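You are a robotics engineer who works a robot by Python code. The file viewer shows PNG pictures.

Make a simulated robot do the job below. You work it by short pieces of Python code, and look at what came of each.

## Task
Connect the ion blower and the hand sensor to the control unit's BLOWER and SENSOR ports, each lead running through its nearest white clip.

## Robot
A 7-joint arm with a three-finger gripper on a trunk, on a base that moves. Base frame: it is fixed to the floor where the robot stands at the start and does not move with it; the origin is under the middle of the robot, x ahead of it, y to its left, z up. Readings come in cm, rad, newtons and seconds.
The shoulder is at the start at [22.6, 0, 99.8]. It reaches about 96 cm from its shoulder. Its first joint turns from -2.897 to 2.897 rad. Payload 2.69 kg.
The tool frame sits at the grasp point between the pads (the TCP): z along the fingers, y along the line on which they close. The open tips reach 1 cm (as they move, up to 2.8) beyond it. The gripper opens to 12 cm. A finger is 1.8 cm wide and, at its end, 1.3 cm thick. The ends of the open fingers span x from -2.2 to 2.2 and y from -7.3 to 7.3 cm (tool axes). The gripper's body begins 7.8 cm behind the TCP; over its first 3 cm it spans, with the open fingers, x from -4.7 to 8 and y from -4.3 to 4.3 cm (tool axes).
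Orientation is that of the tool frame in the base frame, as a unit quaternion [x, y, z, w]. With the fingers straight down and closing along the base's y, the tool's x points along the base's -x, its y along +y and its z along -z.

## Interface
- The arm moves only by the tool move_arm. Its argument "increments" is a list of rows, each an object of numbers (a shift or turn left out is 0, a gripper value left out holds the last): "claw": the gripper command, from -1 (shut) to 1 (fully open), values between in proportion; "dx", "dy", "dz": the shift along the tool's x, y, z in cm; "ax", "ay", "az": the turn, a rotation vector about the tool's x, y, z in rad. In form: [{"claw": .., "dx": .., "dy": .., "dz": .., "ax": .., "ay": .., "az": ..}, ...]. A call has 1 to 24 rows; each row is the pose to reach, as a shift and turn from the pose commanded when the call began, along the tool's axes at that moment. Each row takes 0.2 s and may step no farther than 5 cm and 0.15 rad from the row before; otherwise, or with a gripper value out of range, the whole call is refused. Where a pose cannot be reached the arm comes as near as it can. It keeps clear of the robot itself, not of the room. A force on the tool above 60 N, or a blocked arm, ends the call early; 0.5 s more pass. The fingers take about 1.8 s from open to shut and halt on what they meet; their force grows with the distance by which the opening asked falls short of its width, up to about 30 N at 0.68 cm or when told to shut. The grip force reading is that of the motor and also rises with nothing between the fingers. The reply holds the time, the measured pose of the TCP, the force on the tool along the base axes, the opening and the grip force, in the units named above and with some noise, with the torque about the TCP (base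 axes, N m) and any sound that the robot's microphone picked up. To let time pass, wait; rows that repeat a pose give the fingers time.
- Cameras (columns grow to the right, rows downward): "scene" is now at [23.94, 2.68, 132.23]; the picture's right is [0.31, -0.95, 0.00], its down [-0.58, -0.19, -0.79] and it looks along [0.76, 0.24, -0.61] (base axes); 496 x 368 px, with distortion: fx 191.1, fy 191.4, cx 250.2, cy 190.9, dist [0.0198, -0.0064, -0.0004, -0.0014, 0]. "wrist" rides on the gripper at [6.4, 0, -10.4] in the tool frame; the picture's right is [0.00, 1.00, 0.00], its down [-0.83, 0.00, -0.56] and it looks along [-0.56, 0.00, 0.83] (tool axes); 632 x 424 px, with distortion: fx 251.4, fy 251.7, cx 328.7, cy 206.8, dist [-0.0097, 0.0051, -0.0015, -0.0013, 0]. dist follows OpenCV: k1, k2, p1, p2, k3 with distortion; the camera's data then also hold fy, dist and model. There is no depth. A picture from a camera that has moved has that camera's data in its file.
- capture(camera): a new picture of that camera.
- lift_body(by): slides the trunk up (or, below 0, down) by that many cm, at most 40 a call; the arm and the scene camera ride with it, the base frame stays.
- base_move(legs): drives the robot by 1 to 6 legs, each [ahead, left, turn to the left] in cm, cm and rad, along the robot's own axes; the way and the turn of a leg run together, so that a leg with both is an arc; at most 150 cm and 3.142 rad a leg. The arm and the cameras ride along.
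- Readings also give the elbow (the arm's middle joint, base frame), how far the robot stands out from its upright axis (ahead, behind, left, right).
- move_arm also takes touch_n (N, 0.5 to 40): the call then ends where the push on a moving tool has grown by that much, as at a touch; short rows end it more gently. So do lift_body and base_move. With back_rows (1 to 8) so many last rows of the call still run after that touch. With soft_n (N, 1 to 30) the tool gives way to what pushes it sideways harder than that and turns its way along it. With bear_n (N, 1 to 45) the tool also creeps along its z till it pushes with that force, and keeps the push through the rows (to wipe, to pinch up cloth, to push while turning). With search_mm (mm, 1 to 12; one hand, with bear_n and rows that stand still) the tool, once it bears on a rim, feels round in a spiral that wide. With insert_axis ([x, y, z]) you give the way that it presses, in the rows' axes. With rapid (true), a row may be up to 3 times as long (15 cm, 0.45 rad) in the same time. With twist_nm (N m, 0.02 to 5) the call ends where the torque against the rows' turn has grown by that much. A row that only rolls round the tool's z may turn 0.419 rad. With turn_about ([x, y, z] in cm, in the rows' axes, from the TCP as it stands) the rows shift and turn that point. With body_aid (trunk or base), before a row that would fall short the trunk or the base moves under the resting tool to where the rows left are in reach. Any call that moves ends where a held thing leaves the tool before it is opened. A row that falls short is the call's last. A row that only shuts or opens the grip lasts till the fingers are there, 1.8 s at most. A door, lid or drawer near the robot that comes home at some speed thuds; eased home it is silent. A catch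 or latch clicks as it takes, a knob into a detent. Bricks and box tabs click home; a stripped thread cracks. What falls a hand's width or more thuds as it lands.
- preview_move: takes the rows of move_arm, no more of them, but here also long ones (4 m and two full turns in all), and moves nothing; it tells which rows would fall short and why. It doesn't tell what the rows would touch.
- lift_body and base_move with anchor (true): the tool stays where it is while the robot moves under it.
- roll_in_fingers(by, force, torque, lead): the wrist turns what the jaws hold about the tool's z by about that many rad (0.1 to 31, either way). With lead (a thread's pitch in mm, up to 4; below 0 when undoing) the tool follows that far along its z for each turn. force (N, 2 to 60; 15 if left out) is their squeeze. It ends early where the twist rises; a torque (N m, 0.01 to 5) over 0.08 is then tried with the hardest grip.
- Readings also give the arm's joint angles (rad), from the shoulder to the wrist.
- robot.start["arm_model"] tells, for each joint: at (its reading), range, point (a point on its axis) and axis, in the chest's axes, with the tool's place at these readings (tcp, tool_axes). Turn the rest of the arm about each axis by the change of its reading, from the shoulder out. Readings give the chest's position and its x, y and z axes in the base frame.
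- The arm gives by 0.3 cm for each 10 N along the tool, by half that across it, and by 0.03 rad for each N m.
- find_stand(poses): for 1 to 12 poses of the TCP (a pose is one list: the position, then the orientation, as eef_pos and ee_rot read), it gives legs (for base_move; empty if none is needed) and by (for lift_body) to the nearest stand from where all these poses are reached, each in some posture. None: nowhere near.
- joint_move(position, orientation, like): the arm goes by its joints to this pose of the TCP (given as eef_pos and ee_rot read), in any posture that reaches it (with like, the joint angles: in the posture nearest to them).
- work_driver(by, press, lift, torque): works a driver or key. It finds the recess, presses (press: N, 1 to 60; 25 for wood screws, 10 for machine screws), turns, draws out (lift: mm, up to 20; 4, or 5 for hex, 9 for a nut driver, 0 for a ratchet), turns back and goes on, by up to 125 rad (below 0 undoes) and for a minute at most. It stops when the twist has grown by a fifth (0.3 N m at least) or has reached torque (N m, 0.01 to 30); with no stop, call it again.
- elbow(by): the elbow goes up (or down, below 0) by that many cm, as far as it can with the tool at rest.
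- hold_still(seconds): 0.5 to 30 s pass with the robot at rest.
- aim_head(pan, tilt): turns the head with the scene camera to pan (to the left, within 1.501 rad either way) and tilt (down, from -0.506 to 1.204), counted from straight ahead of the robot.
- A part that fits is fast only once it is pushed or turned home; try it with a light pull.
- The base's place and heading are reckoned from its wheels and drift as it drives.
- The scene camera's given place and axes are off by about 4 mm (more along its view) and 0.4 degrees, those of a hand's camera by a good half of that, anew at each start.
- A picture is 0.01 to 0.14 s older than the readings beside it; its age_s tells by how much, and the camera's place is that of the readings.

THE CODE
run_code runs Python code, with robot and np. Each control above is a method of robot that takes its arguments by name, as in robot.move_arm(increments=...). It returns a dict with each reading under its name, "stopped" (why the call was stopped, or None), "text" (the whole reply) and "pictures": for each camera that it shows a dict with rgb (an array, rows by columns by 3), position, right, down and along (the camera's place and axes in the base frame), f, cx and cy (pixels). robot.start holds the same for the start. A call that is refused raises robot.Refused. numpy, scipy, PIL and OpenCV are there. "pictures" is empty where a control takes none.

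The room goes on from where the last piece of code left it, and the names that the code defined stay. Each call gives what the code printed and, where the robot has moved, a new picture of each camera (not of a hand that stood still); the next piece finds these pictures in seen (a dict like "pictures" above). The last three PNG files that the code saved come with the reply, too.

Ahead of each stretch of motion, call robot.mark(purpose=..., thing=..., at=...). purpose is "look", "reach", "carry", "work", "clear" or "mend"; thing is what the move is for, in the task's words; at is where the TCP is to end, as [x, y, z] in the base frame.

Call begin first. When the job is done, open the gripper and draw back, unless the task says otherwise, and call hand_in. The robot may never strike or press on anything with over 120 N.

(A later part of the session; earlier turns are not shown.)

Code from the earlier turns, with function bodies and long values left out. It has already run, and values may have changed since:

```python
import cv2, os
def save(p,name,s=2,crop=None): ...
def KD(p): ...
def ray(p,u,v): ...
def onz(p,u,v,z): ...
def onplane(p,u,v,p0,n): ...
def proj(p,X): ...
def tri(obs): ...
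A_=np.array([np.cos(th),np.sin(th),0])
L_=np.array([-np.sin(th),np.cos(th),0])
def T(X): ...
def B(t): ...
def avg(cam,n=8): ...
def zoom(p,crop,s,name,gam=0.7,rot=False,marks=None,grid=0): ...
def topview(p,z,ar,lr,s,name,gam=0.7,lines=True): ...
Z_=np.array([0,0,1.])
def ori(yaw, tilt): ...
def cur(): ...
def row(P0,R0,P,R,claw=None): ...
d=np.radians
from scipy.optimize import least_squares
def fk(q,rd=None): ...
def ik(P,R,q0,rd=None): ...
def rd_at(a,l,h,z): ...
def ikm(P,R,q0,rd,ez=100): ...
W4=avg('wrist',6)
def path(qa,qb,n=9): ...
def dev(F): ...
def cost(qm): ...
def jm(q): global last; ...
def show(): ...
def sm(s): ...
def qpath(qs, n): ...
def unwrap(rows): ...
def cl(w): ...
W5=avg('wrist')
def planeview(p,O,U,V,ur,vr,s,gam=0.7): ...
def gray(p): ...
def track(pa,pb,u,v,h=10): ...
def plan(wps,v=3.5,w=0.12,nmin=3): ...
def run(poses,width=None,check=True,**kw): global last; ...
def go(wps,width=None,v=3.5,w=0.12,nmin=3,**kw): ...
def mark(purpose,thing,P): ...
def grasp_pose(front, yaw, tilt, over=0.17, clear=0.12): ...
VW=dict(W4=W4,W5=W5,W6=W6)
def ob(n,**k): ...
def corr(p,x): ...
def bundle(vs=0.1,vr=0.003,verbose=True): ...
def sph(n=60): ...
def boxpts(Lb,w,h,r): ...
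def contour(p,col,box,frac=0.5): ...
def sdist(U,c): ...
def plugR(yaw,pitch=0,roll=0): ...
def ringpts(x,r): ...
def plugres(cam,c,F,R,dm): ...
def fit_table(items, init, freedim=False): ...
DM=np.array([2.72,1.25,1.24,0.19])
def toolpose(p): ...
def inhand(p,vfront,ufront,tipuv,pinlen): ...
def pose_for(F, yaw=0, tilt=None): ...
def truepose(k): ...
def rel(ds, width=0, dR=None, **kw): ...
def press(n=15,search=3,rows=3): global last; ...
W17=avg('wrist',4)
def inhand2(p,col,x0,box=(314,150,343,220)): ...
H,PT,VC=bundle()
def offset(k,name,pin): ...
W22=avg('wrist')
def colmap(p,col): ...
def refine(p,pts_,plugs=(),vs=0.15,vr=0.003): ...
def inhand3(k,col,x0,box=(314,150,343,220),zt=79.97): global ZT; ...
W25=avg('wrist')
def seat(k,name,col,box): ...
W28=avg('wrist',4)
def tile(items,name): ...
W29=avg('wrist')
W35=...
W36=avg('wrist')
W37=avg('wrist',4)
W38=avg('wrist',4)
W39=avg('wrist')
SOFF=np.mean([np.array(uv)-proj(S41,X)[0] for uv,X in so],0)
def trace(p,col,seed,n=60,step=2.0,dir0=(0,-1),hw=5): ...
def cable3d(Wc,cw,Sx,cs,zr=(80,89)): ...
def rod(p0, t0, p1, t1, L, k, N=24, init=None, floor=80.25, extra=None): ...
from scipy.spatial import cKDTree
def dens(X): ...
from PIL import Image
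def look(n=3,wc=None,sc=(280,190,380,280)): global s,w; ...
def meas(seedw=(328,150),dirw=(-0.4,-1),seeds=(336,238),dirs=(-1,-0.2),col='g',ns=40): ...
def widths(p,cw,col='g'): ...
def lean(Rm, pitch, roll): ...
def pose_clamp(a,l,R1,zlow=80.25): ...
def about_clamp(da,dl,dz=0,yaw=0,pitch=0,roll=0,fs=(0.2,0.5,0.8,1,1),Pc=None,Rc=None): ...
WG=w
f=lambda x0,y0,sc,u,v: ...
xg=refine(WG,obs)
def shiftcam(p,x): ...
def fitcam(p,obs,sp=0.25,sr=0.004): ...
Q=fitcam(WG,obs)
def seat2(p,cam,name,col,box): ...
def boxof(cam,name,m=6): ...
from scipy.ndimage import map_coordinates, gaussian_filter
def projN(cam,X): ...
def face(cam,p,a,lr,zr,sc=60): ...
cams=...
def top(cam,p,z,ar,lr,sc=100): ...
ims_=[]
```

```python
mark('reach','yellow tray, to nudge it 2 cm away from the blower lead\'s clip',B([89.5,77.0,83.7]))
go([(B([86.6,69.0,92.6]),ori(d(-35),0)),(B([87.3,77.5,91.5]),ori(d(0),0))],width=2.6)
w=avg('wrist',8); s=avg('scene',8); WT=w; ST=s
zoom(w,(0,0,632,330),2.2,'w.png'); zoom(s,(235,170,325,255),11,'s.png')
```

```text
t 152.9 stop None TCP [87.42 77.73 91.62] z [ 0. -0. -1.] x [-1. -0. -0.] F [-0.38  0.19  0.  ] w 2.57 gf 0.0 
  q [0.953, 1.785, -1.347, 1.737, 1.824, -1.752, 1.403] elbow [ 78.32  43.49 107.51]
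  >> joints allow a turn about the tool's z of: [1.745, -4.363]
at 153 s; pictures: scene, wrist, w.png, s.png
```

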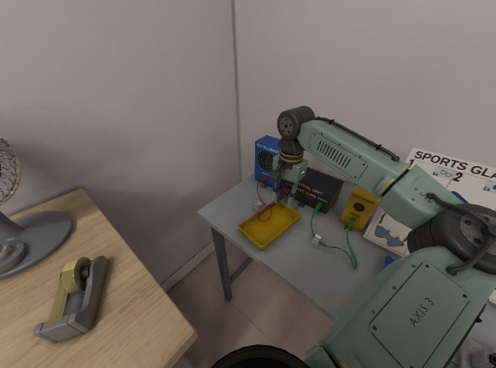

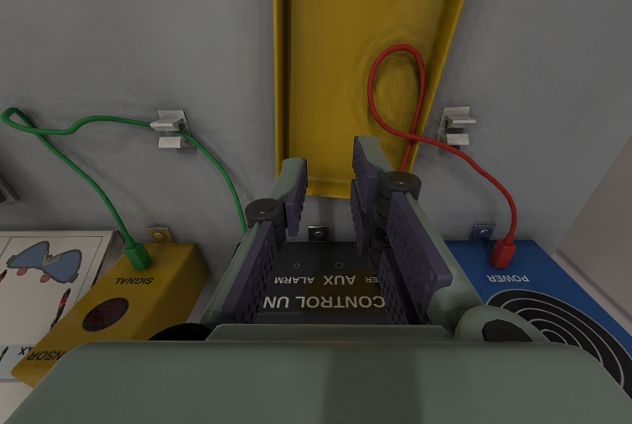

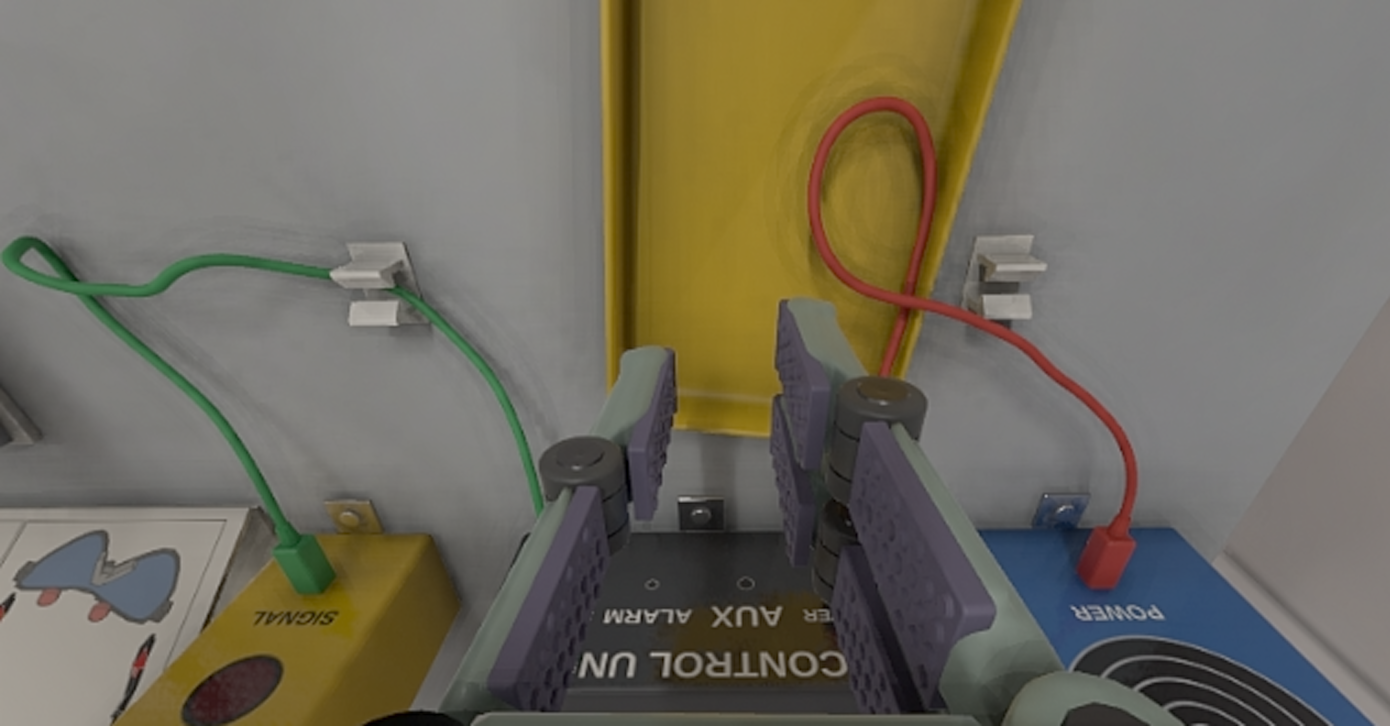

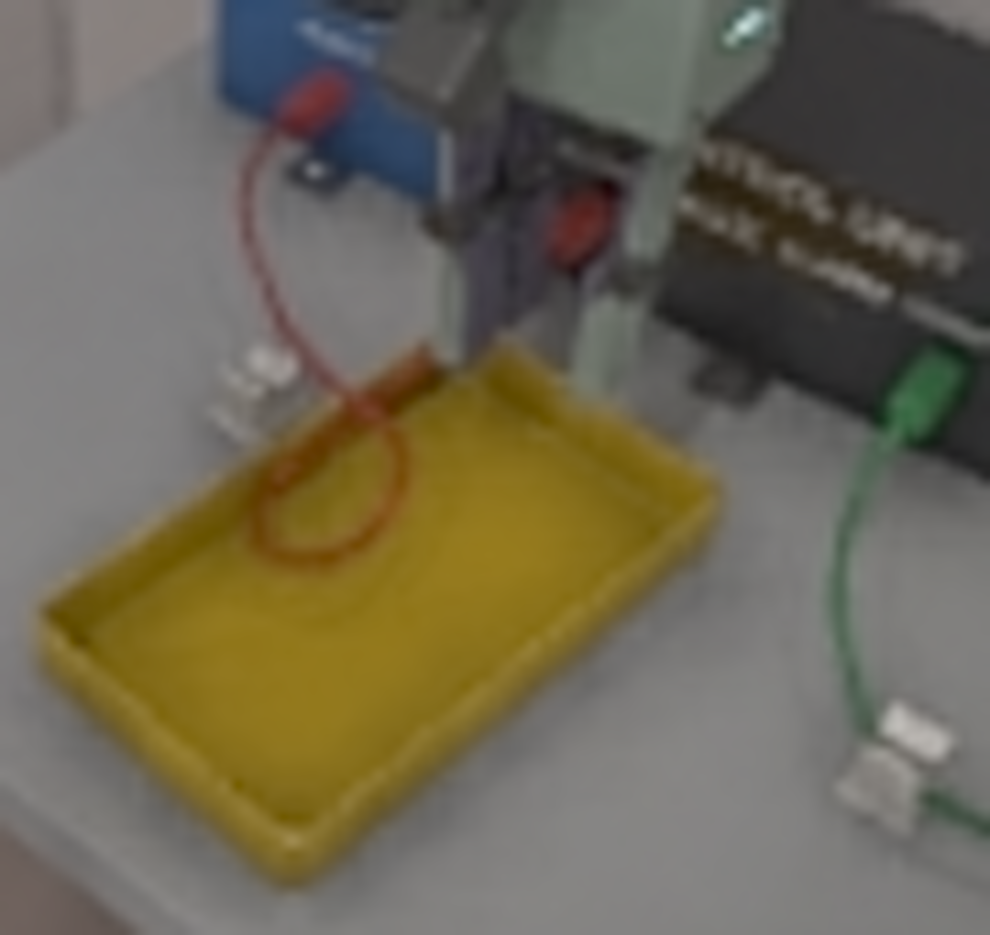

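```python
f=lambda x0,y0,sc,u,v:(x0+(u+0.5)/sc-0.5,y0+(v+0.5)/sc-0.5)
from scipy.interpolate import splprep, splev
def dense(pts,n=200):
    pts=np.array(pts); tck,_=splprep(pts.T,s=0,k=3); return np.array(splev(np.linspace(0,1,n),tck)).T
wpts=[(888,372),(900,330),(914,275),(927,210),(929,160),(920,125),(903,106),(880,103),(850,115),(825,148),(814,190),(819,235),(840,272),(870,292),(910,302),(960,314),(1010,338),(1060,378),(1105,418),(1128,460),(1130,500),(1122,523)]
spts=[(430,355),(390,392),(340,432),(295,466),(268,492),(260,522),(275,552),(312,561),(355,548),(388,515),(402,472),(394,435),(368,408),(330,376),(295,336),(266,285),(247,225),(250,175),(278,135)]
Wd=dense([f(0,0,2.2,*p) for p in wpts],120); Sd=dense([f(235,170,11,*p) for p in spts],120)
# monotone matching by dynamic programming on ray distance
def rays(cam,uv,off=(0,0)):
    out=[ray(cam,u-off[0],v-off[1]) for u,v in uv]; return np.array(out[0][0]),np.array([o[1]/np.linalg.norm(o[1]) for o in out])
def match(Wc,Wd,Sc,Sd,off):
    o1,d1=rays(Wc,Wd); o2,d2=rays(Sc,Sd,off)
    N=np.cross(d1[:,None],d2[None]); D=np.abs(N@(o2-o1))/np.linalg.norm(N,axis=2)
    b=d1@d2.T; e=o2-o1; p=(d1@e)[:,None]; q=(d2@e)[None]; t1=(p-b*q)/(1-b*b)
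    X=o1+t1[...,None]*d1[:,None]; D=D+3*np.clip(80.3-X[...,2],0,9)+3*np.clip(X[...,2]-85.5,0,9)
    n,m=D.shape; C=np.full((n,m),1e9); Pv=np.zeros((n,m),int); C[0]=D[0]
    for i in range(1,n):
        for j in range(m):
            ks=np.arange(max(0,j-3),j+1); c=C[i-1,ks]+0.02*(j-ks-1)**2+0.3*np.abs(X[i-1,ks,2]-X[i,j,2])**2; k=c.argmin(); C[i,j]=c[k]+D[i,j]; Pv[i,j]=ks[k]
    j=C[-1].argmin(); out=[]
    for i in range(n-1,-1,-1): out.append(np.r_[T(X[i,j]),D[i,j]]); j=Pv[i,j]
    return np.array(out[::-1])
Sd=dense([f(235,170,11,*p) for p in spts],160)
XR=match(WT,Wd,ST,Sd,SOFF)
ss=np.r_[0,np.cumsum(np.linalg.norm(np.diff(gaussian_filter(XR[:,:3],(2,0),mode='nearest'),axis=0),axis=1))]
print(np.c_[XR,ss][::4])
for z in (82.3,82.8):
    print(z,[np.round(T(onz(WT,*f(0,0,2.2,*p),z))[:2],2) for p in [(602,5),(609,385),(1021,5),(905,375),(720,434)]])
print([np.round(T(onz(WT,*f(0,0,2.2,*p),80.15))[:2],2) for p in [(977,237),(1032,236),(348,243),(405,243),(428,323)]])
```

```text
[[90.86 84.46 80.94  0.03  0.  ]
 [89.65 84.67 80.68  0.03  1.  ]
 [88.47 84.84 80.47  0.02  2.22]
 [87.24 84.86 80.61  0.06  3.42]
 [86.18 85.01 80.33  0.04  4.55]
 [85.03 84.89 80.68  0.01  5.68]
 [83.99 84.73 80.91  0.01  6.77]
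 [82.99 84.39 81.33  0.05  7.9 ]
 [82.11 83.87 81.66  0.05  8.98]
 [81.5  83.12 81.62  0.06  9.91]
 [81.52 82.24 81.23  0.03 10.82]
 [81.95 81.44 81.3   0.07 11.72]
 [82.67 80.94 81.31  0.06 12.59]
 [83.54 80.7  81.37  0.04 13.49]
 [84.48 80.7  81.5   0.   14.43]
 [85.38 80.94 81.97  0.13 15.53]
 [85.89 81.24 83.55  0.02 16.87]
 [86.64 82.18 83.23  0.04 17.97]
 [87.06 83.28 83.07  0.04 19.13]
 [87.24 84.35 83.15  0.05 20.26]
 [87.48 85.46 83.14  0.03 21.37]
 [87.84 86.59 83.14  0.08 22.53]
 [88.32 87.65 83.27  0.06 23.79]
 [89.07 88.84 83.14  0.06 25.2 ]
 [89.93 90.08 83.    0.05 26.68]
 [90.69 91.22 83.12  0.02 28.  ]
 [91.27 91.98 83.72  0.07 29.19]
 [92.19 92.84 84.06  0.02 30.39]
 [93.14 93.25 84.68  0.02 31.65]
 [94.53 93.71 84.85  0.12 33.22]]
82.3 [array([79.2 , 74.24]), array([90.84, 73.13]), array([79.14, 85.84]), array([90.34, 84.7 ]), array([93.07, 77.5 ])]
82.8 [array([79.24, 74.33]), array([90.59, 73.25]), array([79.18, 85.63]), array([90.11, 84.52]), array([92.76, 77.5 ])]
[array([85.69, 87.13]), array([85.64, 89.19]), array([86.03, 63.44]), array([86.02, 65.6 ]), array([89.15, 65.55])]
at 153 s; pictures: none, as the robot has not moved
```

```python
def sheet(ps,name,cols=3):
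    ims=[np.clip(255*(np.clip(p['rgb'],0,255)/200.)**0.7,0,255).astype(np.uint8) for p in ps]
    while len(ims)%cols: ims.append(np.zeros_like(ims[0]))
    Image.fromarray(np.concatenate([np.concatenate(ims[i:i+cols],1) for i in range(0,len(ims),cols)],0)).save(name)
sheet([W4,W5,W17,W22,W25,W28],'a.png'); sheet([W29,W35,W36,W37,W38,W39],'b.png')
```

```text
at 153 s; pictures: a.png, b.png
```

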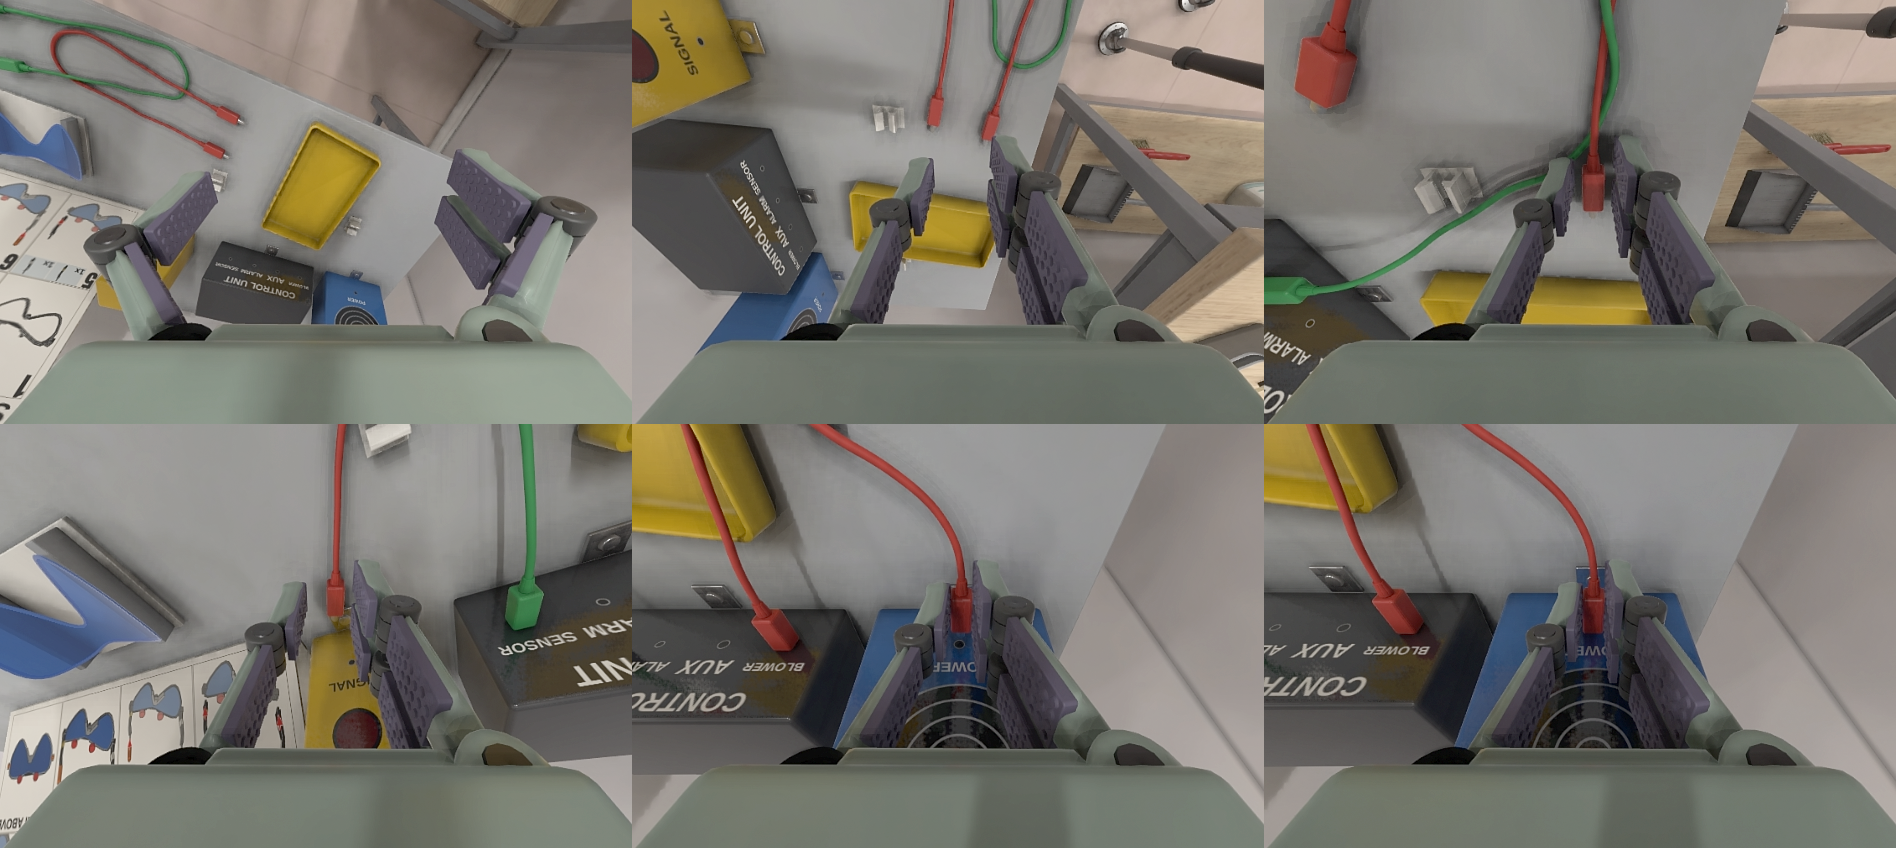

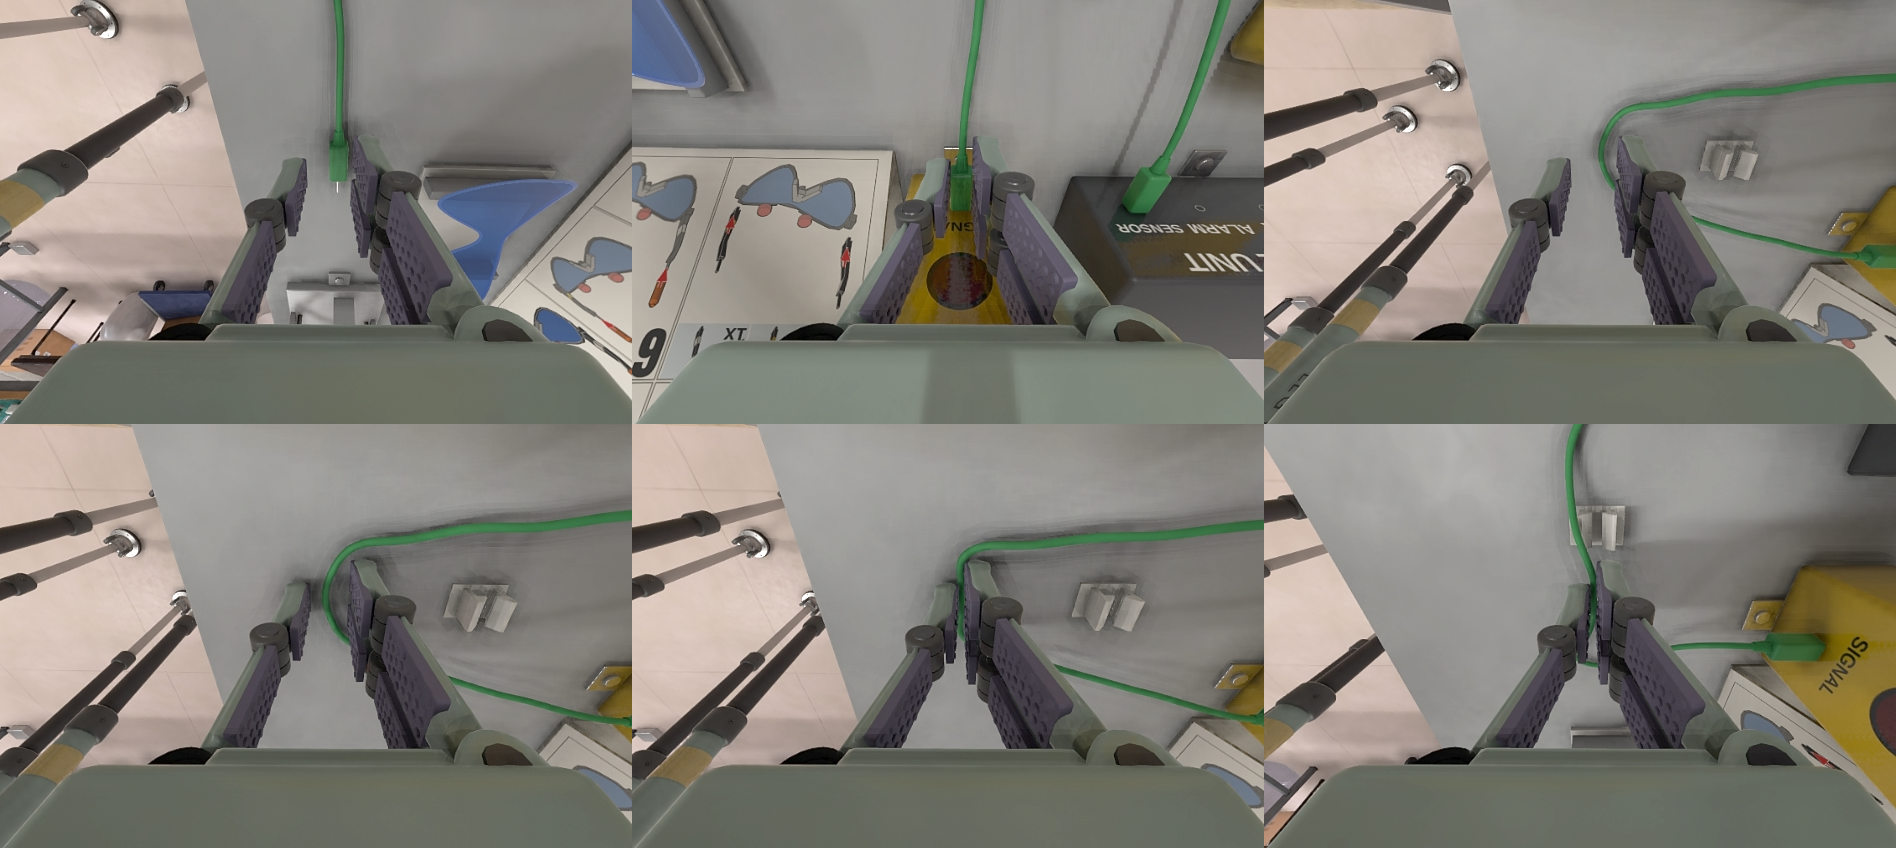

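```python
R0_=ori(0,0)
go([(B([88.6,77.5,86.5]),R0_),(B([89.0,77.1,84.2]),R0_)],width=2.6,v=2.5,touch_n=8)
mark('work','yellow tray, nudged 2 cm clear of the blower lead\'s clip',B([89.0,74.7,84.2]))
rel([(0,-0.5,0),(0,-1.0,0),(0,-1.5,0),(0,-2.0,0),(0,-2.35,0),(0,-2.4,0)],width=2.6,touch_n=6)
w=avg('wrist',6); s=avg('scene',8)
zoom(w,(0,0,632,330),2.2,'w.png'); zoom(s,(235,170,325,255),11,'s.png')
```

```text
t 156.4 stop None TCP [88.94 77.16 84.26] z [ 0.  0. -1.] x [-1.  0.  0.] F [ 0.6  -0.54  0.4 ] w 2.57 gf 0.0 
  q [0.974, 1.686, -1.454, 1.766, 1.707, -1.663, 1.381] elbow [ 78.5   42.69 104.06]
  >> joints allow a turn about the tool's z of: [1.745, -4.363]
t 157.8 stop None TCP [89.   74.7  84.14] z [ 0.  0. -1.] x [-1.  0. -0.] F [-0.15  0.79 -0.2 ] w 2.57 gf 0.1 
  q [1.038, 1.693, -1.45, 1.808, 1.717, -1.656, 1.358] elbow [ 77.78  40.43 104.22]
  >> joints allow a turn about the tool's z of: [1.745, -4.363]
at 158 s; pictures: scene, wrist, w.png, s.png
```

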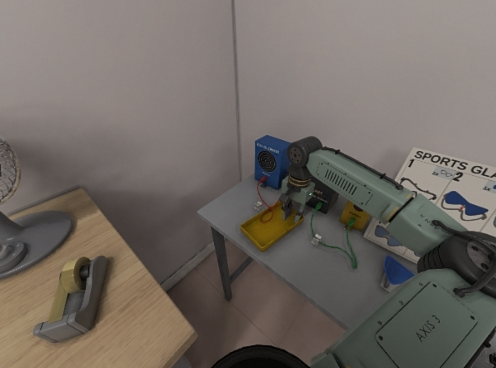

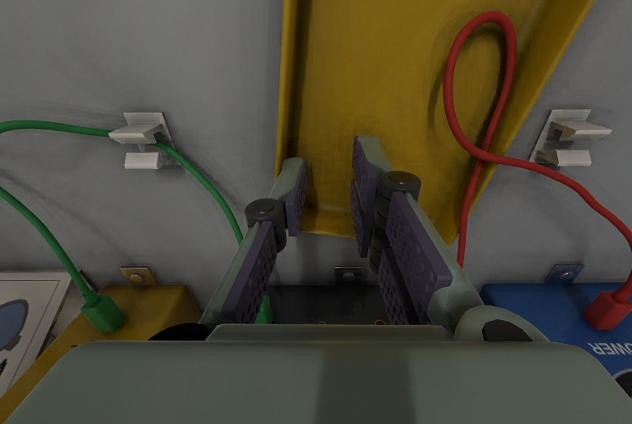

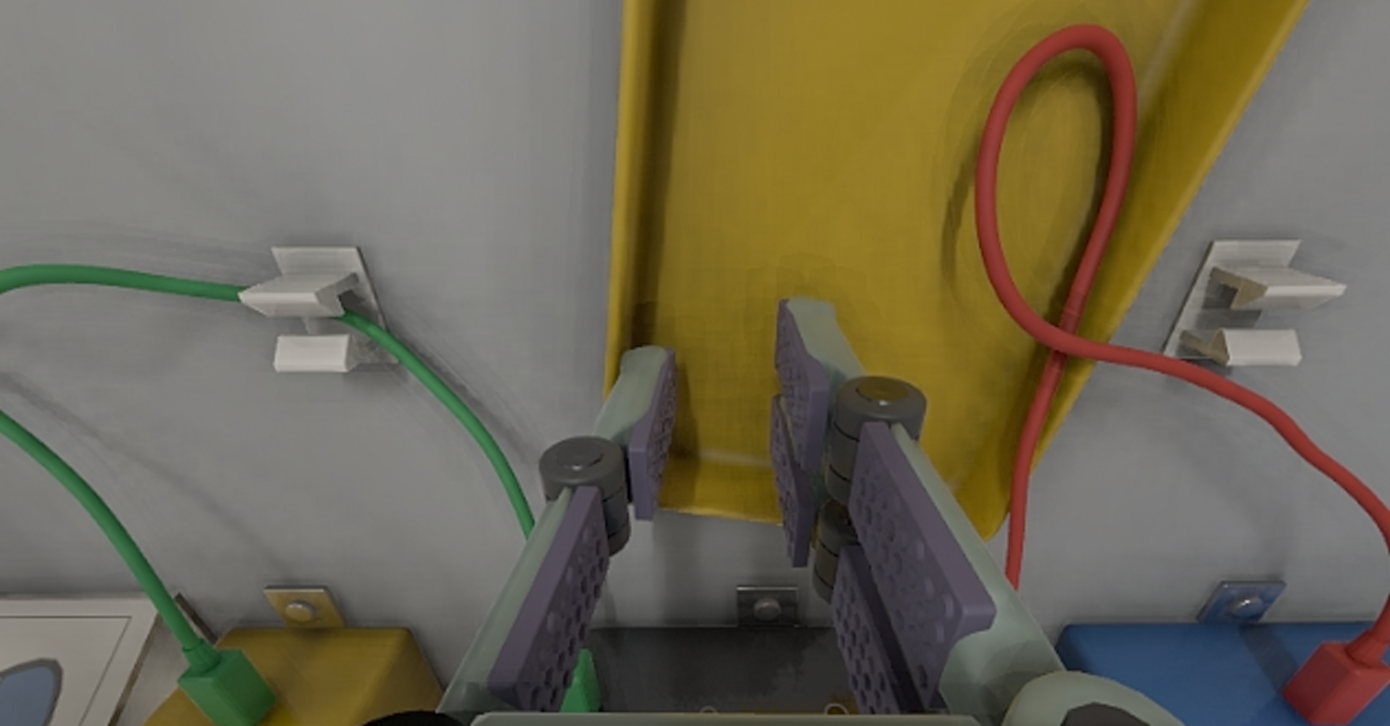

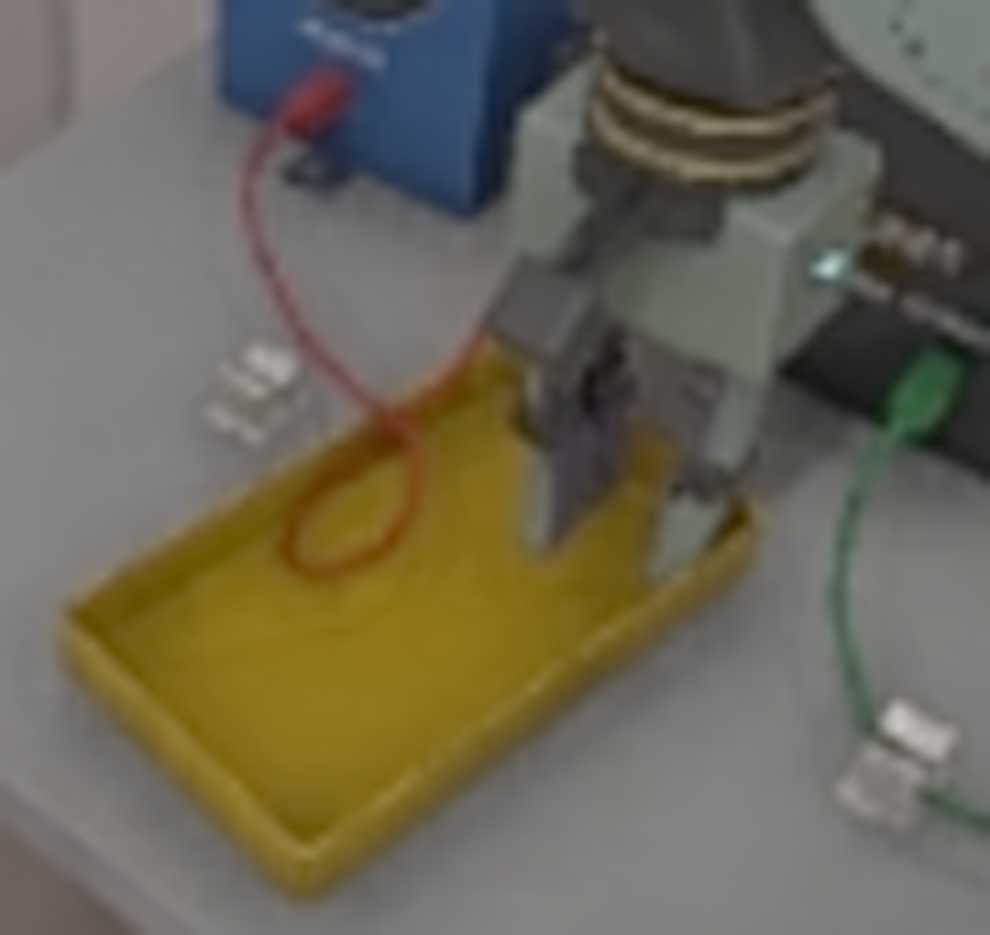

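```python
WU=w; SU=s
for z in (82.8,):
    print(z,[np.round(T(onz(WU,*f(0,0,2.2,*p),z))[:2],2) for p in [(622,5),(604,385),(1303,5),(1100,368),(1035,465),(988,540),(720,517)]])
print([np.round(T(onz(WU,*f(0,0,2.2,*p),80.15))[:2],2) for p in [(1212,241),(1300,240),(272,248),(358,247),(400,362)]])
wpts=[(1013,585),(1018,510),(1032,435),(1055,370),(1080,290),(1108,205),(1124,130),(1121,75),(1103,42),(1078,37),(1040,55),(1005,100),(987,170),(990,240),(1012,300),(1050,335),(1100,350),(1170,367),(1250,400),(1310,450),(1370,500)]
spts=[(480,335),(455,378),(410,418),(365,450),(320,480),(292,515),(289,548),(305,570),(335,570),(375,552),(403,520),(416,478),(408,440),(385,415),(345,383),(305,338),(270,282),(250,225),(250,175),(278,135)]
Wd=dense([f(0,0,2.2,*p) for p in wpts],120); Sd=dense([f(235,170,11,*p) for p in spts],180)
XR=match(WU,Wd,SU,Sd,SOFF)
ss=np.r_[0,np.cumsum(np.linalg.norm(np.diff(gaussian_filter(XR[:,:3],(2,0),mode='nearest'),axis=0),axis=1))]
print(np.c_[XR,ss][::4])
for S_,pp_ in [(ST,[(42,612),(293,850),(718,490)]),(SU,[(60,617),(305,858),(760,515)])]:
    print([np.round(T(onz(S_,*(np.array(f(235,170,11,*p))-SOFF),82.8))[:2],2) for p in pp_])
```

```text
82.8 [array([81.4, 72.9]), array([88.36, 71.78]), array([81.39, 84.21]), array([87.91, 83.34]), array([90.64, 82.68]), array([93.25, 82.16]), array([92.39, 74.49])]
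[array([85.68, 86.82]), array([85.66, 89.01]), array([85.9 , 63.29]), array([85.87, 65.45]), array([88.98, 65.49])]
[[90.6  80.27 86.99  6.02  0.  ]
 [93.62 83.22 82.44  0.42  3.26]
 [90.66 81.7  84.11  0.03  5.42]
 [89.09 81.18 84.59  0.02  7.35]
 [88.04 81.11 84.61  0.02  8.55]
 [87.01 80.97 84.82  0.    9.53]
 [86.58 81.65 83.73  0.   10.76]
 [86.12 82.46 82.41  0.07 12.37]
 [85.51 83.22 81.22  0.2  13.89]
 [84.74 83.7  80.41  0.21 15.06]
 [83.86 83.68 80.28  0.16 15.94]
 [83.01 83.36 80.44  0.02 16.85]
 [82.23 82.71 80.81  0.01 17.88]
 [81.7  81.9  80.94  0.02 18.82]
 [81.86 80.98 81.17  0.04 19.71]
 [82.35 80.36 81.5   0.   20.57]
 [83.   80.13 81.5   0.02 21.3 ]
 [83.69 79.78 82.34  0.07 22.34]
 [84.39 79.67 82.97  0.01 23.3 ]
 [85.22 80.03 82.91  0.04 24.2 ]
 [86.12 80.66 82.74  0.01 25.28]
 [86.87 81.48 82.78  0.03 26.39]
 [87.34 82.54 82.74  0.02 27.52]
 [87.62 83.72 82.63  0.04 28.71]
 [87.93 84.93 82.52  0.03 29.95]
 [88.26 86.09 82.54  0.04 31.17]
 [88.74 87.29 82.57  0.05 32.48]
 [89.49 88.64 82.51  0.02 34.11]
 [90.52 90.26 82.33  0.02 35.97]
 [91.47 91.69 82.38  0.04 37.55]]
[array([73.86, 85.55]), array([72.38, 74.74]), array([91.72, 72.9 ])]
[array([74.03, 84.96]), array([72.35, 74.31]), array([91.56, 71.33])]
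at 158 s; pictures: none, as the robot has not moved
```

```python
mark('reach','red lead (ion blower)',B([81.7,81.1,83.4]))
go([(B([88.8,75.5,86.8]),ori(d(4),0)),(B([86.0,78.0,89.0]),ori(d(55),0)),(B([81.9,81.0,87.6]),ori(d(112),0))],width=2.6)
w=avg('wrist',8); s=avg('scene',8); WV=w; SV=s
zoom(w,(130,0,530,330),3.2,'w.png'); zoom(s,(235,170,325,255),11,'s.png')
```

```text
t 162.1 stop None TCP [81.83 81.06 87.7 ] z [ 0.  0. -1.] x [ 0.38 -0.93 -0.  ] F [ 0.09 -0.29  0.3 ] w 2.57 gf 0.1 
  q [0.888, 1.689, -1.342, 1.885, 1.754, -1.745, -0.36] elbow [ 79.52  45.43 104.1 ]
  >> joints allow a turn about the tool's z of: [3.491, -2.618]
at 162 s; pictures: scene, wrist, w.png, s.png
```

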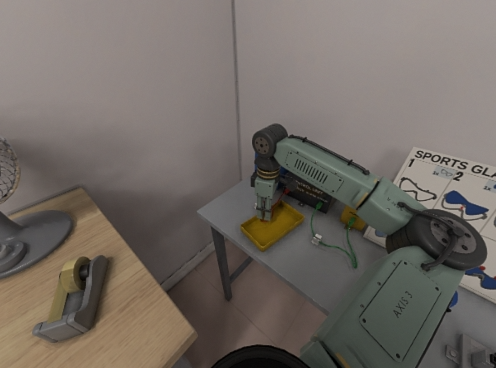

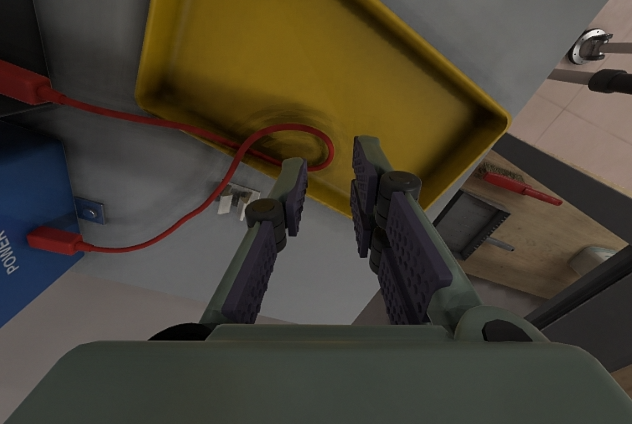

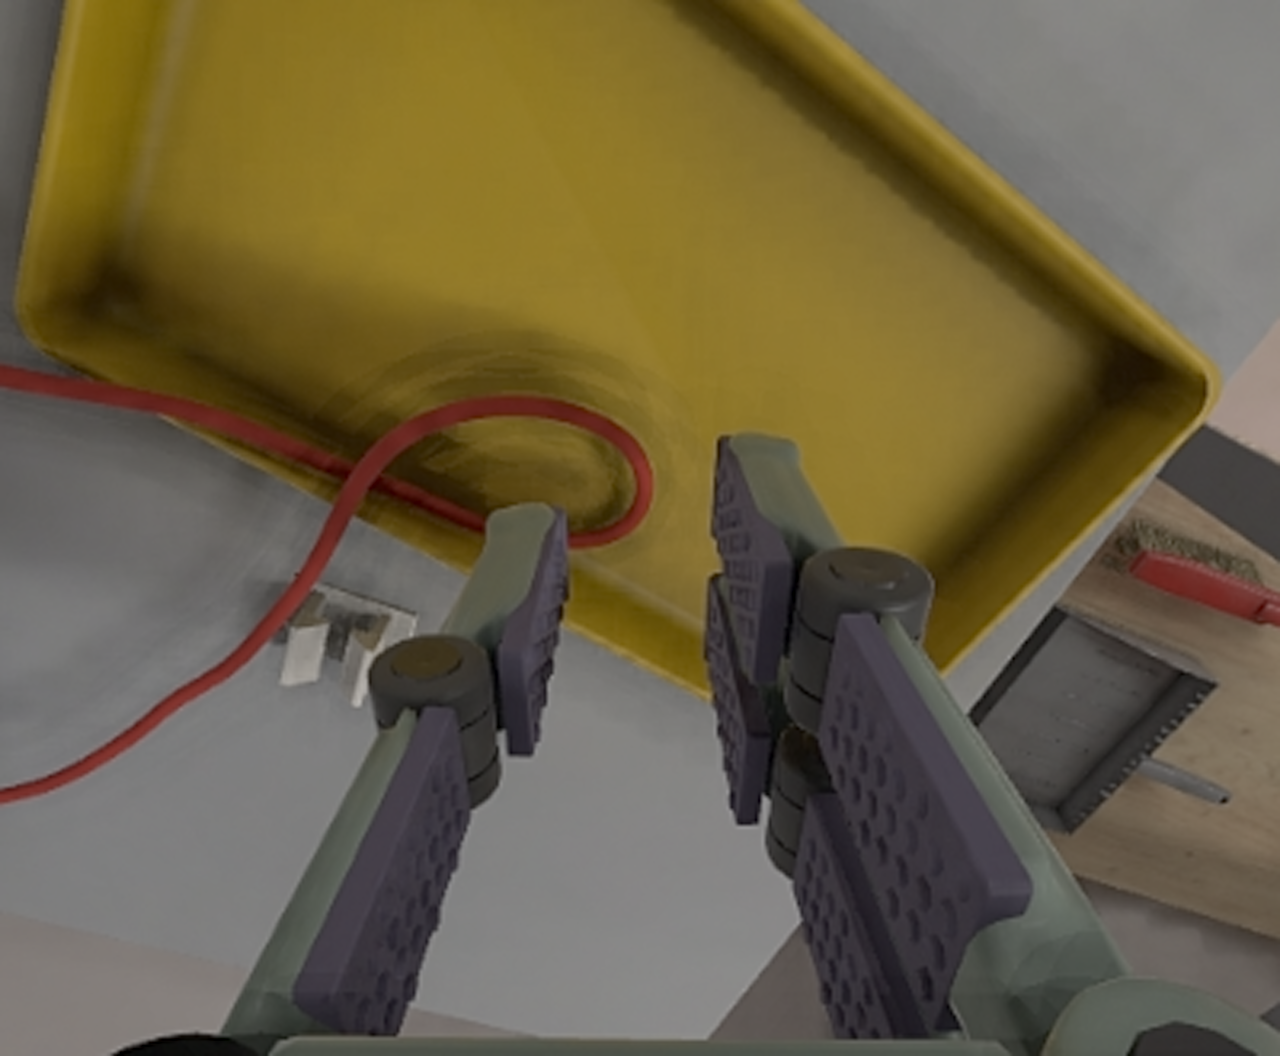

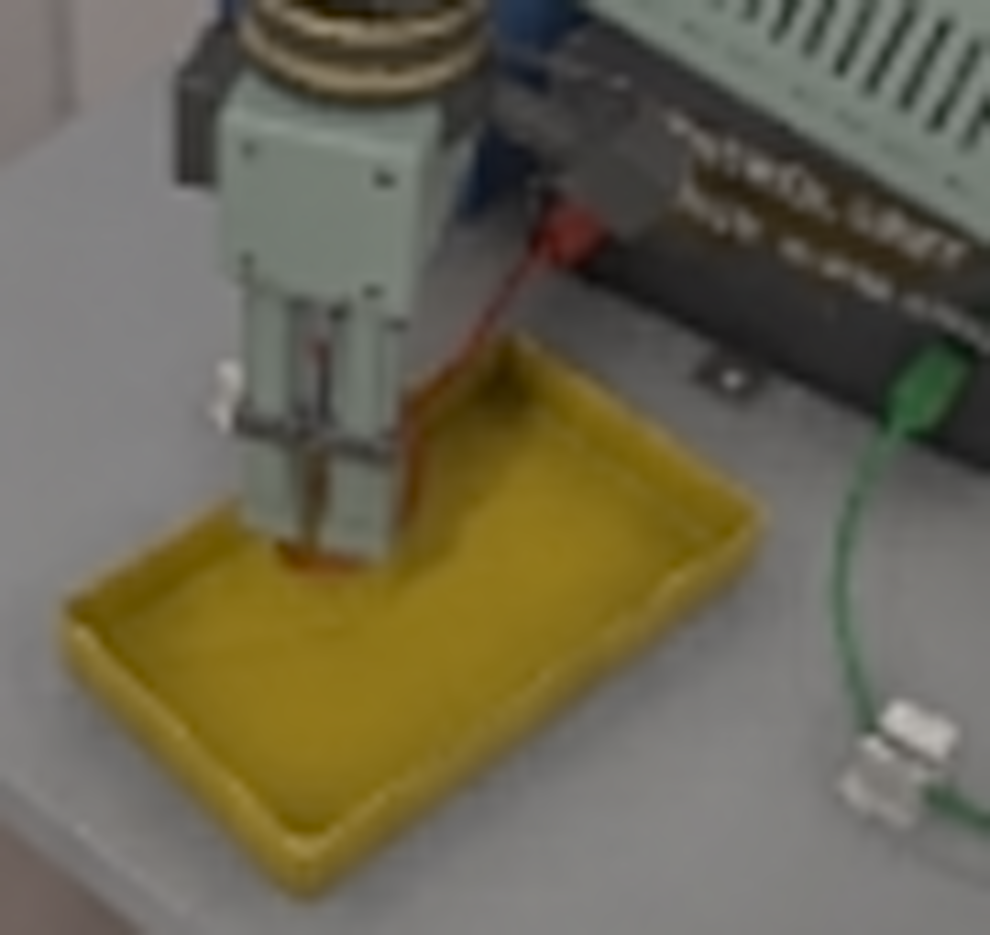

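```python
vpts=[(0,376),(80,390),(170,406),(260,438),(340,470),(420,498),(490,525),(545,539),(585,540),(620,530),(641,505),(644,475),(630,445),(595,420),(545,406),(490,407),(440,417),(395,443),(362,478),(338,525),(312,575),(275,622),(225,670),(165,708),(100,757),(40,786),(0,797)]
Vd=dense([f(130,0,3.2,*p) for p in vpts],400); Ud=dense([f(0,0,2.2,*p) for p in wpts],400); Sd=dense([np.array(f(235,170,11,*p))-SOFF for p in spts],400)
init=np.array([(94.5,83,83.3),(92.5,82.9,83.1),(90.6,82.7,83),(88.8,82.6,82.5),(87.3,82.7,81.9),(86,83.2,81.1),(84.7,83.6,80.6),(83.8,83.6,80.5),(83,83.4,80.5),(82.2,82.7,80.7),(81.7,81.9,80.95),(81.85,81,81.2),(82.4,80.3,81.5),(83.5,79.9,82),(85,80,82.5),(86.2,80.7,82.8),(87.2,82.2,83),(87.6,83.7,83),(88.2,86,83),(89.4,88.5,83),(91,91,83)])
def spl(C,n=120):
    tck,_=splprep(C.T,u=np.linspace(0,1,len(C)),s=0,k=3); return np.array(splev(np.linspace(0,1,n),tck)).T
def toB(X): return X[:,:1]*A_+X[:,1:2]*L_+X[:,2:3]*Z_+B([0,0,0])
views=[(WV,cKDTree(Vd),Vd,1.0),(WU,cKDTree(Ud),Ud,1.0),(SU,cKDTree(Sd),Sd,2.0)]
def sd(kd,D,uv):
    dd,i=kd.query(uv); i=np.clip(i,1,len(D)-2); t=D[i+1]-D[i-1]; t/=np.linalg.norm(t,axis=1)[:,None]; e=uv-D[i]
    r=e[:,0]*t[:,1]-e[:,1]*t[:,0]; r[(i<=1)|(i>=len(D)-2)]=0; return r
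def rr(x):
    C=x.reshape(-1,3); X=spl(C); Xb=toB(X)
    seg=np.linalg.norm(np.diff(X,axis=0),axis=1); tt=np.diff(X,axis=0)/seg[:,None]
    return np.r_[np.concatenate([wt*sd(kd,D,projN(cam,Xb)) for cam,kd,D,wt in views]),(np.diff(tt,axis=0)/np.sqrt(seg[1:,None])).ravel()*6,(x-init.ravel())*0.8]
o=least_squares(rr,init.ravel(),loss='soft_l1',f_scale=1.5)
XC=spl(o.x.reshape(-1,3)); ss=2.3+np.r_[0,np.cumsum(np.linalg.norm(np.diff(XC,axis=0),axis=1))]
hd=np.degrees(np.unwrap(np.arctan2(*np.gradient(XC[:,:2],axis=0).T[::-1])))
print(np.c_[ss,XC,hd][::3]); print([np.sqrt(np.mean(o.fun[i*120:(i+1)*120]**2)) for i in range(3)])
print([np.round(T(onz(WV,*f(130,0,3.2,*p),82.8))[:2],2) for p in [(30,345),(165,420),(460,572),(708,700)]])
print([np.round(T(onz(WV,*f(130,0,3.2,*p),80.3))[:2],2) for p in [(610,580),(690,620)]])
```

```text
[[   2.3    94.64   83.11   83.13 -176.1 ]
 [   3.28   93.69   83.02   82.94 -172.68]
 [   4.3    92.69   82.88   82.72 -171.99]
 [   5.33   91.69   82.76   82.49 -174.77]
 [   6.32   90.73   82.72   82.26 -181.56]
 [   7.26   89.83   82.81   82.03 -188.66]
 [   8.18   88.95   82.97   81.78 -191.16]
 [   9.1    88.1    83.14   81.49 -191.16]
 [   9.84   87.42   83.27   81.24 -190.61]
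 [  10.3    86.99   83.35   81.08 -190.39]
 [  10.86   86.48   83.45   80.89 -191.57]
 [  11.78   85.62   83.62   80.6  -190.13]
 [  12.73   84.71   83.74   80.35 -183.89]
 [  13.4    84.05   83.73   80.26 -174.63]
 [  13.72   83.73   83.68   80.25 -169.28]
 [  13.77   83.69   83.68   80.26 -169.16]
 [  13.84   83.62   83.66   80.26 -168.11]
 [  14.2    83.28   83.56   80.29 -158.24]
 [  14.87   82.7    83.25   80.42 -144.76]
 [  15.79   82.06   82.65   80.71 -128.56]
 [  16.74   81.68   81.86   81.05  -98.92]
 [  17.65   81.78   81.02   81.36  -69.51]
 [  18.48   82.19   80.37   81.64  -44.71]
 [  19.12   82.69   80.04   81.85  -23.87]
 [  19.48   83.02   79.93   81.97  -15.79]
 [  19.55   83.08   79.91   82.    -15.6 ]
 [  19.64   83.16   79.89   82.02  -13.85]
 [  20.     83.5    79.84   82.14   -3.22]
 [  20.74   84.2    79.87   82.38    7.66]
 [  21.8    85.18   80.1    82.71   20.02]
 [  22.92   86.11   80.63   83.01   41.19]
 [  23.95   86.74   81.43   83.19   60.05]
 [  24.84   87.09   82.23   83.28   72.71]
 [  25.59   87.25   82.96   83.31   79.63]
 [  26.54   87.44   83.89   83.28   76.73]
 [  27.85   87.8    85.15   83.2    71.84]
 [  29.35   88.34   86.55   83.06   65.55]
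 [  30.88   89.03   87.9    82.86   60.51]
 [  32.36   89.79   89.15   82.65   57.65]
 [  33.7    90.51   90.26   82.47   56.92]]
[np.float64(0.9306508596532121), np.float64(0.5902734324421527), np.float64(0.7305916574527276)]
[array([93.23, 82.31]), array([90.86, 82.8 ]), array([84.78, 83.79]), array([78.46, 84.84])]
[array([81.35, 84.02]), array([79.03, 84.31])]
at 162 s; pictures: none, as the robot has not moved
```

```python
Rp=ori(d(106),0)
go([(B([81.8,81.2,85.3]),Rp),(B([81.8,81.25,83.4]),Rp)],width=2.6,v=1.5,touch_n=5)
w=avg('wrist',4); s=avg('scene',4)
zoom(w,(180,60,440,280),5,'w.png')
```

```text
t 164.2 stop None TCP [81.83 81.32 83.2 ] z [-0.   -0.01 -1.  ] x [ 0.27 -0.96  0.  ] F [-0.16 -0.47 -0.4 ] w 2.57 gf 0.0 
  q [0.888, 1.634, -1.426, 1.909, 1.684, -1.689, -0.244] elbow [ 79.54  45.55 102.19]
  >> joints allow a turn about the tool's z of: [3.316, -2.618]
at 164 s; pictures: scene, wrist, w.png
```

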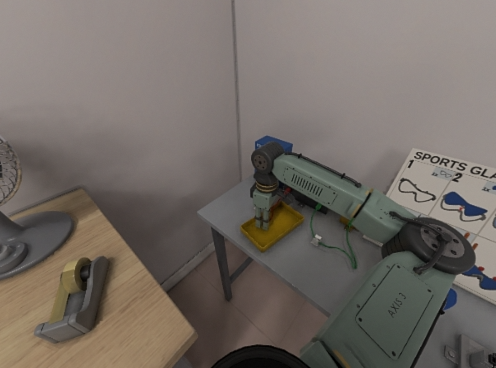

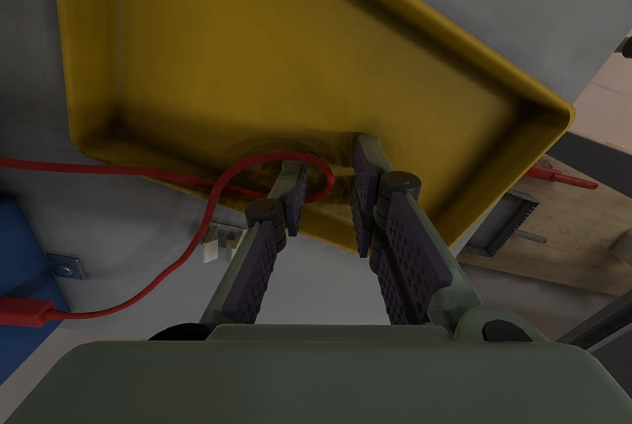

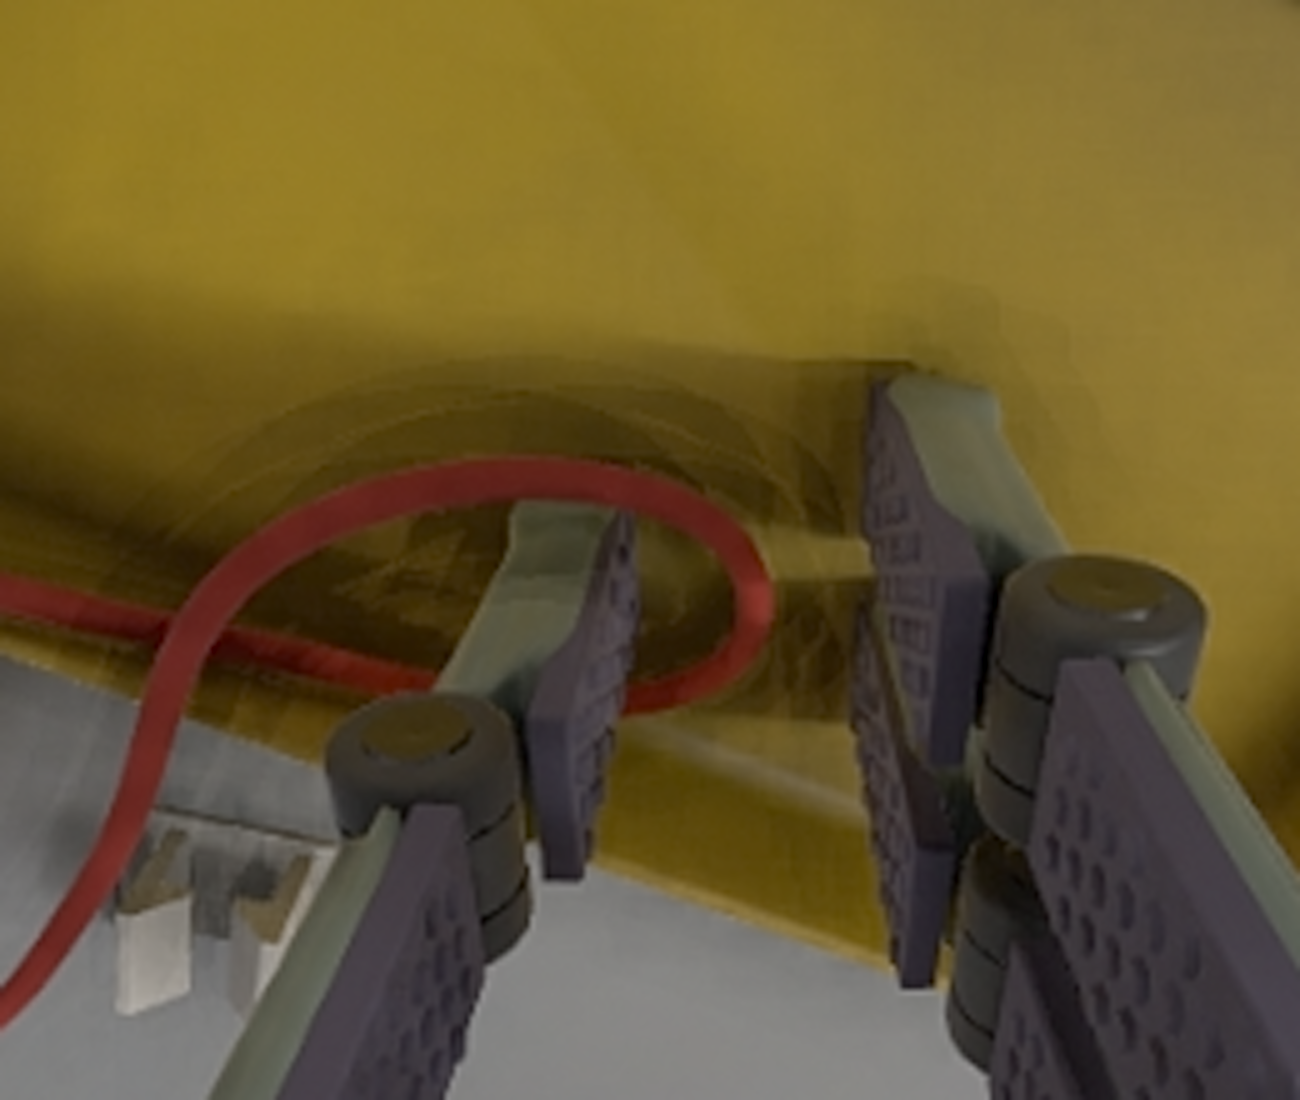

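```python
P,R=cur()
run([(P,R)],0.15)
mark('carry','red lead (ion blower) into its white clip',B([84.0,90.6,83.2]))
go([(B([82.2,81.7,85.6]),ori(d(104),0)),(B([83.0,84.0,87.8]),ori(d(90),0))],width=0.15,v=1.5,touch_n=6)
w=avg('wrist',4); s=avg('scene',4)
zoom(w,(0,30,440,330),3,'w.png'); zoom(s,(235,160,315,240),11,'s.png')
```

```text
t 165.2 stop None TCP [81.85 81.32 83.21] z [ 0.  0. -1.] x [ 0.27 -0.96 -0.  ] F [0.79 0.15 0.5 ] w 0.25 gf 29.9 
  q [0.892, 1.634, -1.424, 1.916, 1.677, -1.686, -0.241] elbow [ 79.64  45.   102.31]
  >> mean force: [0.24, 0.07, -0.3]
  >> joints allow a turn about the tool's z of: [3.316, -2.618]
t 168.0 stop None TCP [83.05 83.91 87.89] z [-0.01 -0.   -1.  ] x [-0. -1.  0.] F [-0.66  0.1   0.5 ] w 0.25 gf 30.1 
  q [0.805, 1.714, -1.375, 1.773, 1.763, -1.737, 0.002] elbow [ 79.68  48.6  105.04]
  >> joints allow a turn about the tool's z of: [3.142, -2.967]
at 168 s; pictures: scene, wrist, w.png, s.png
```

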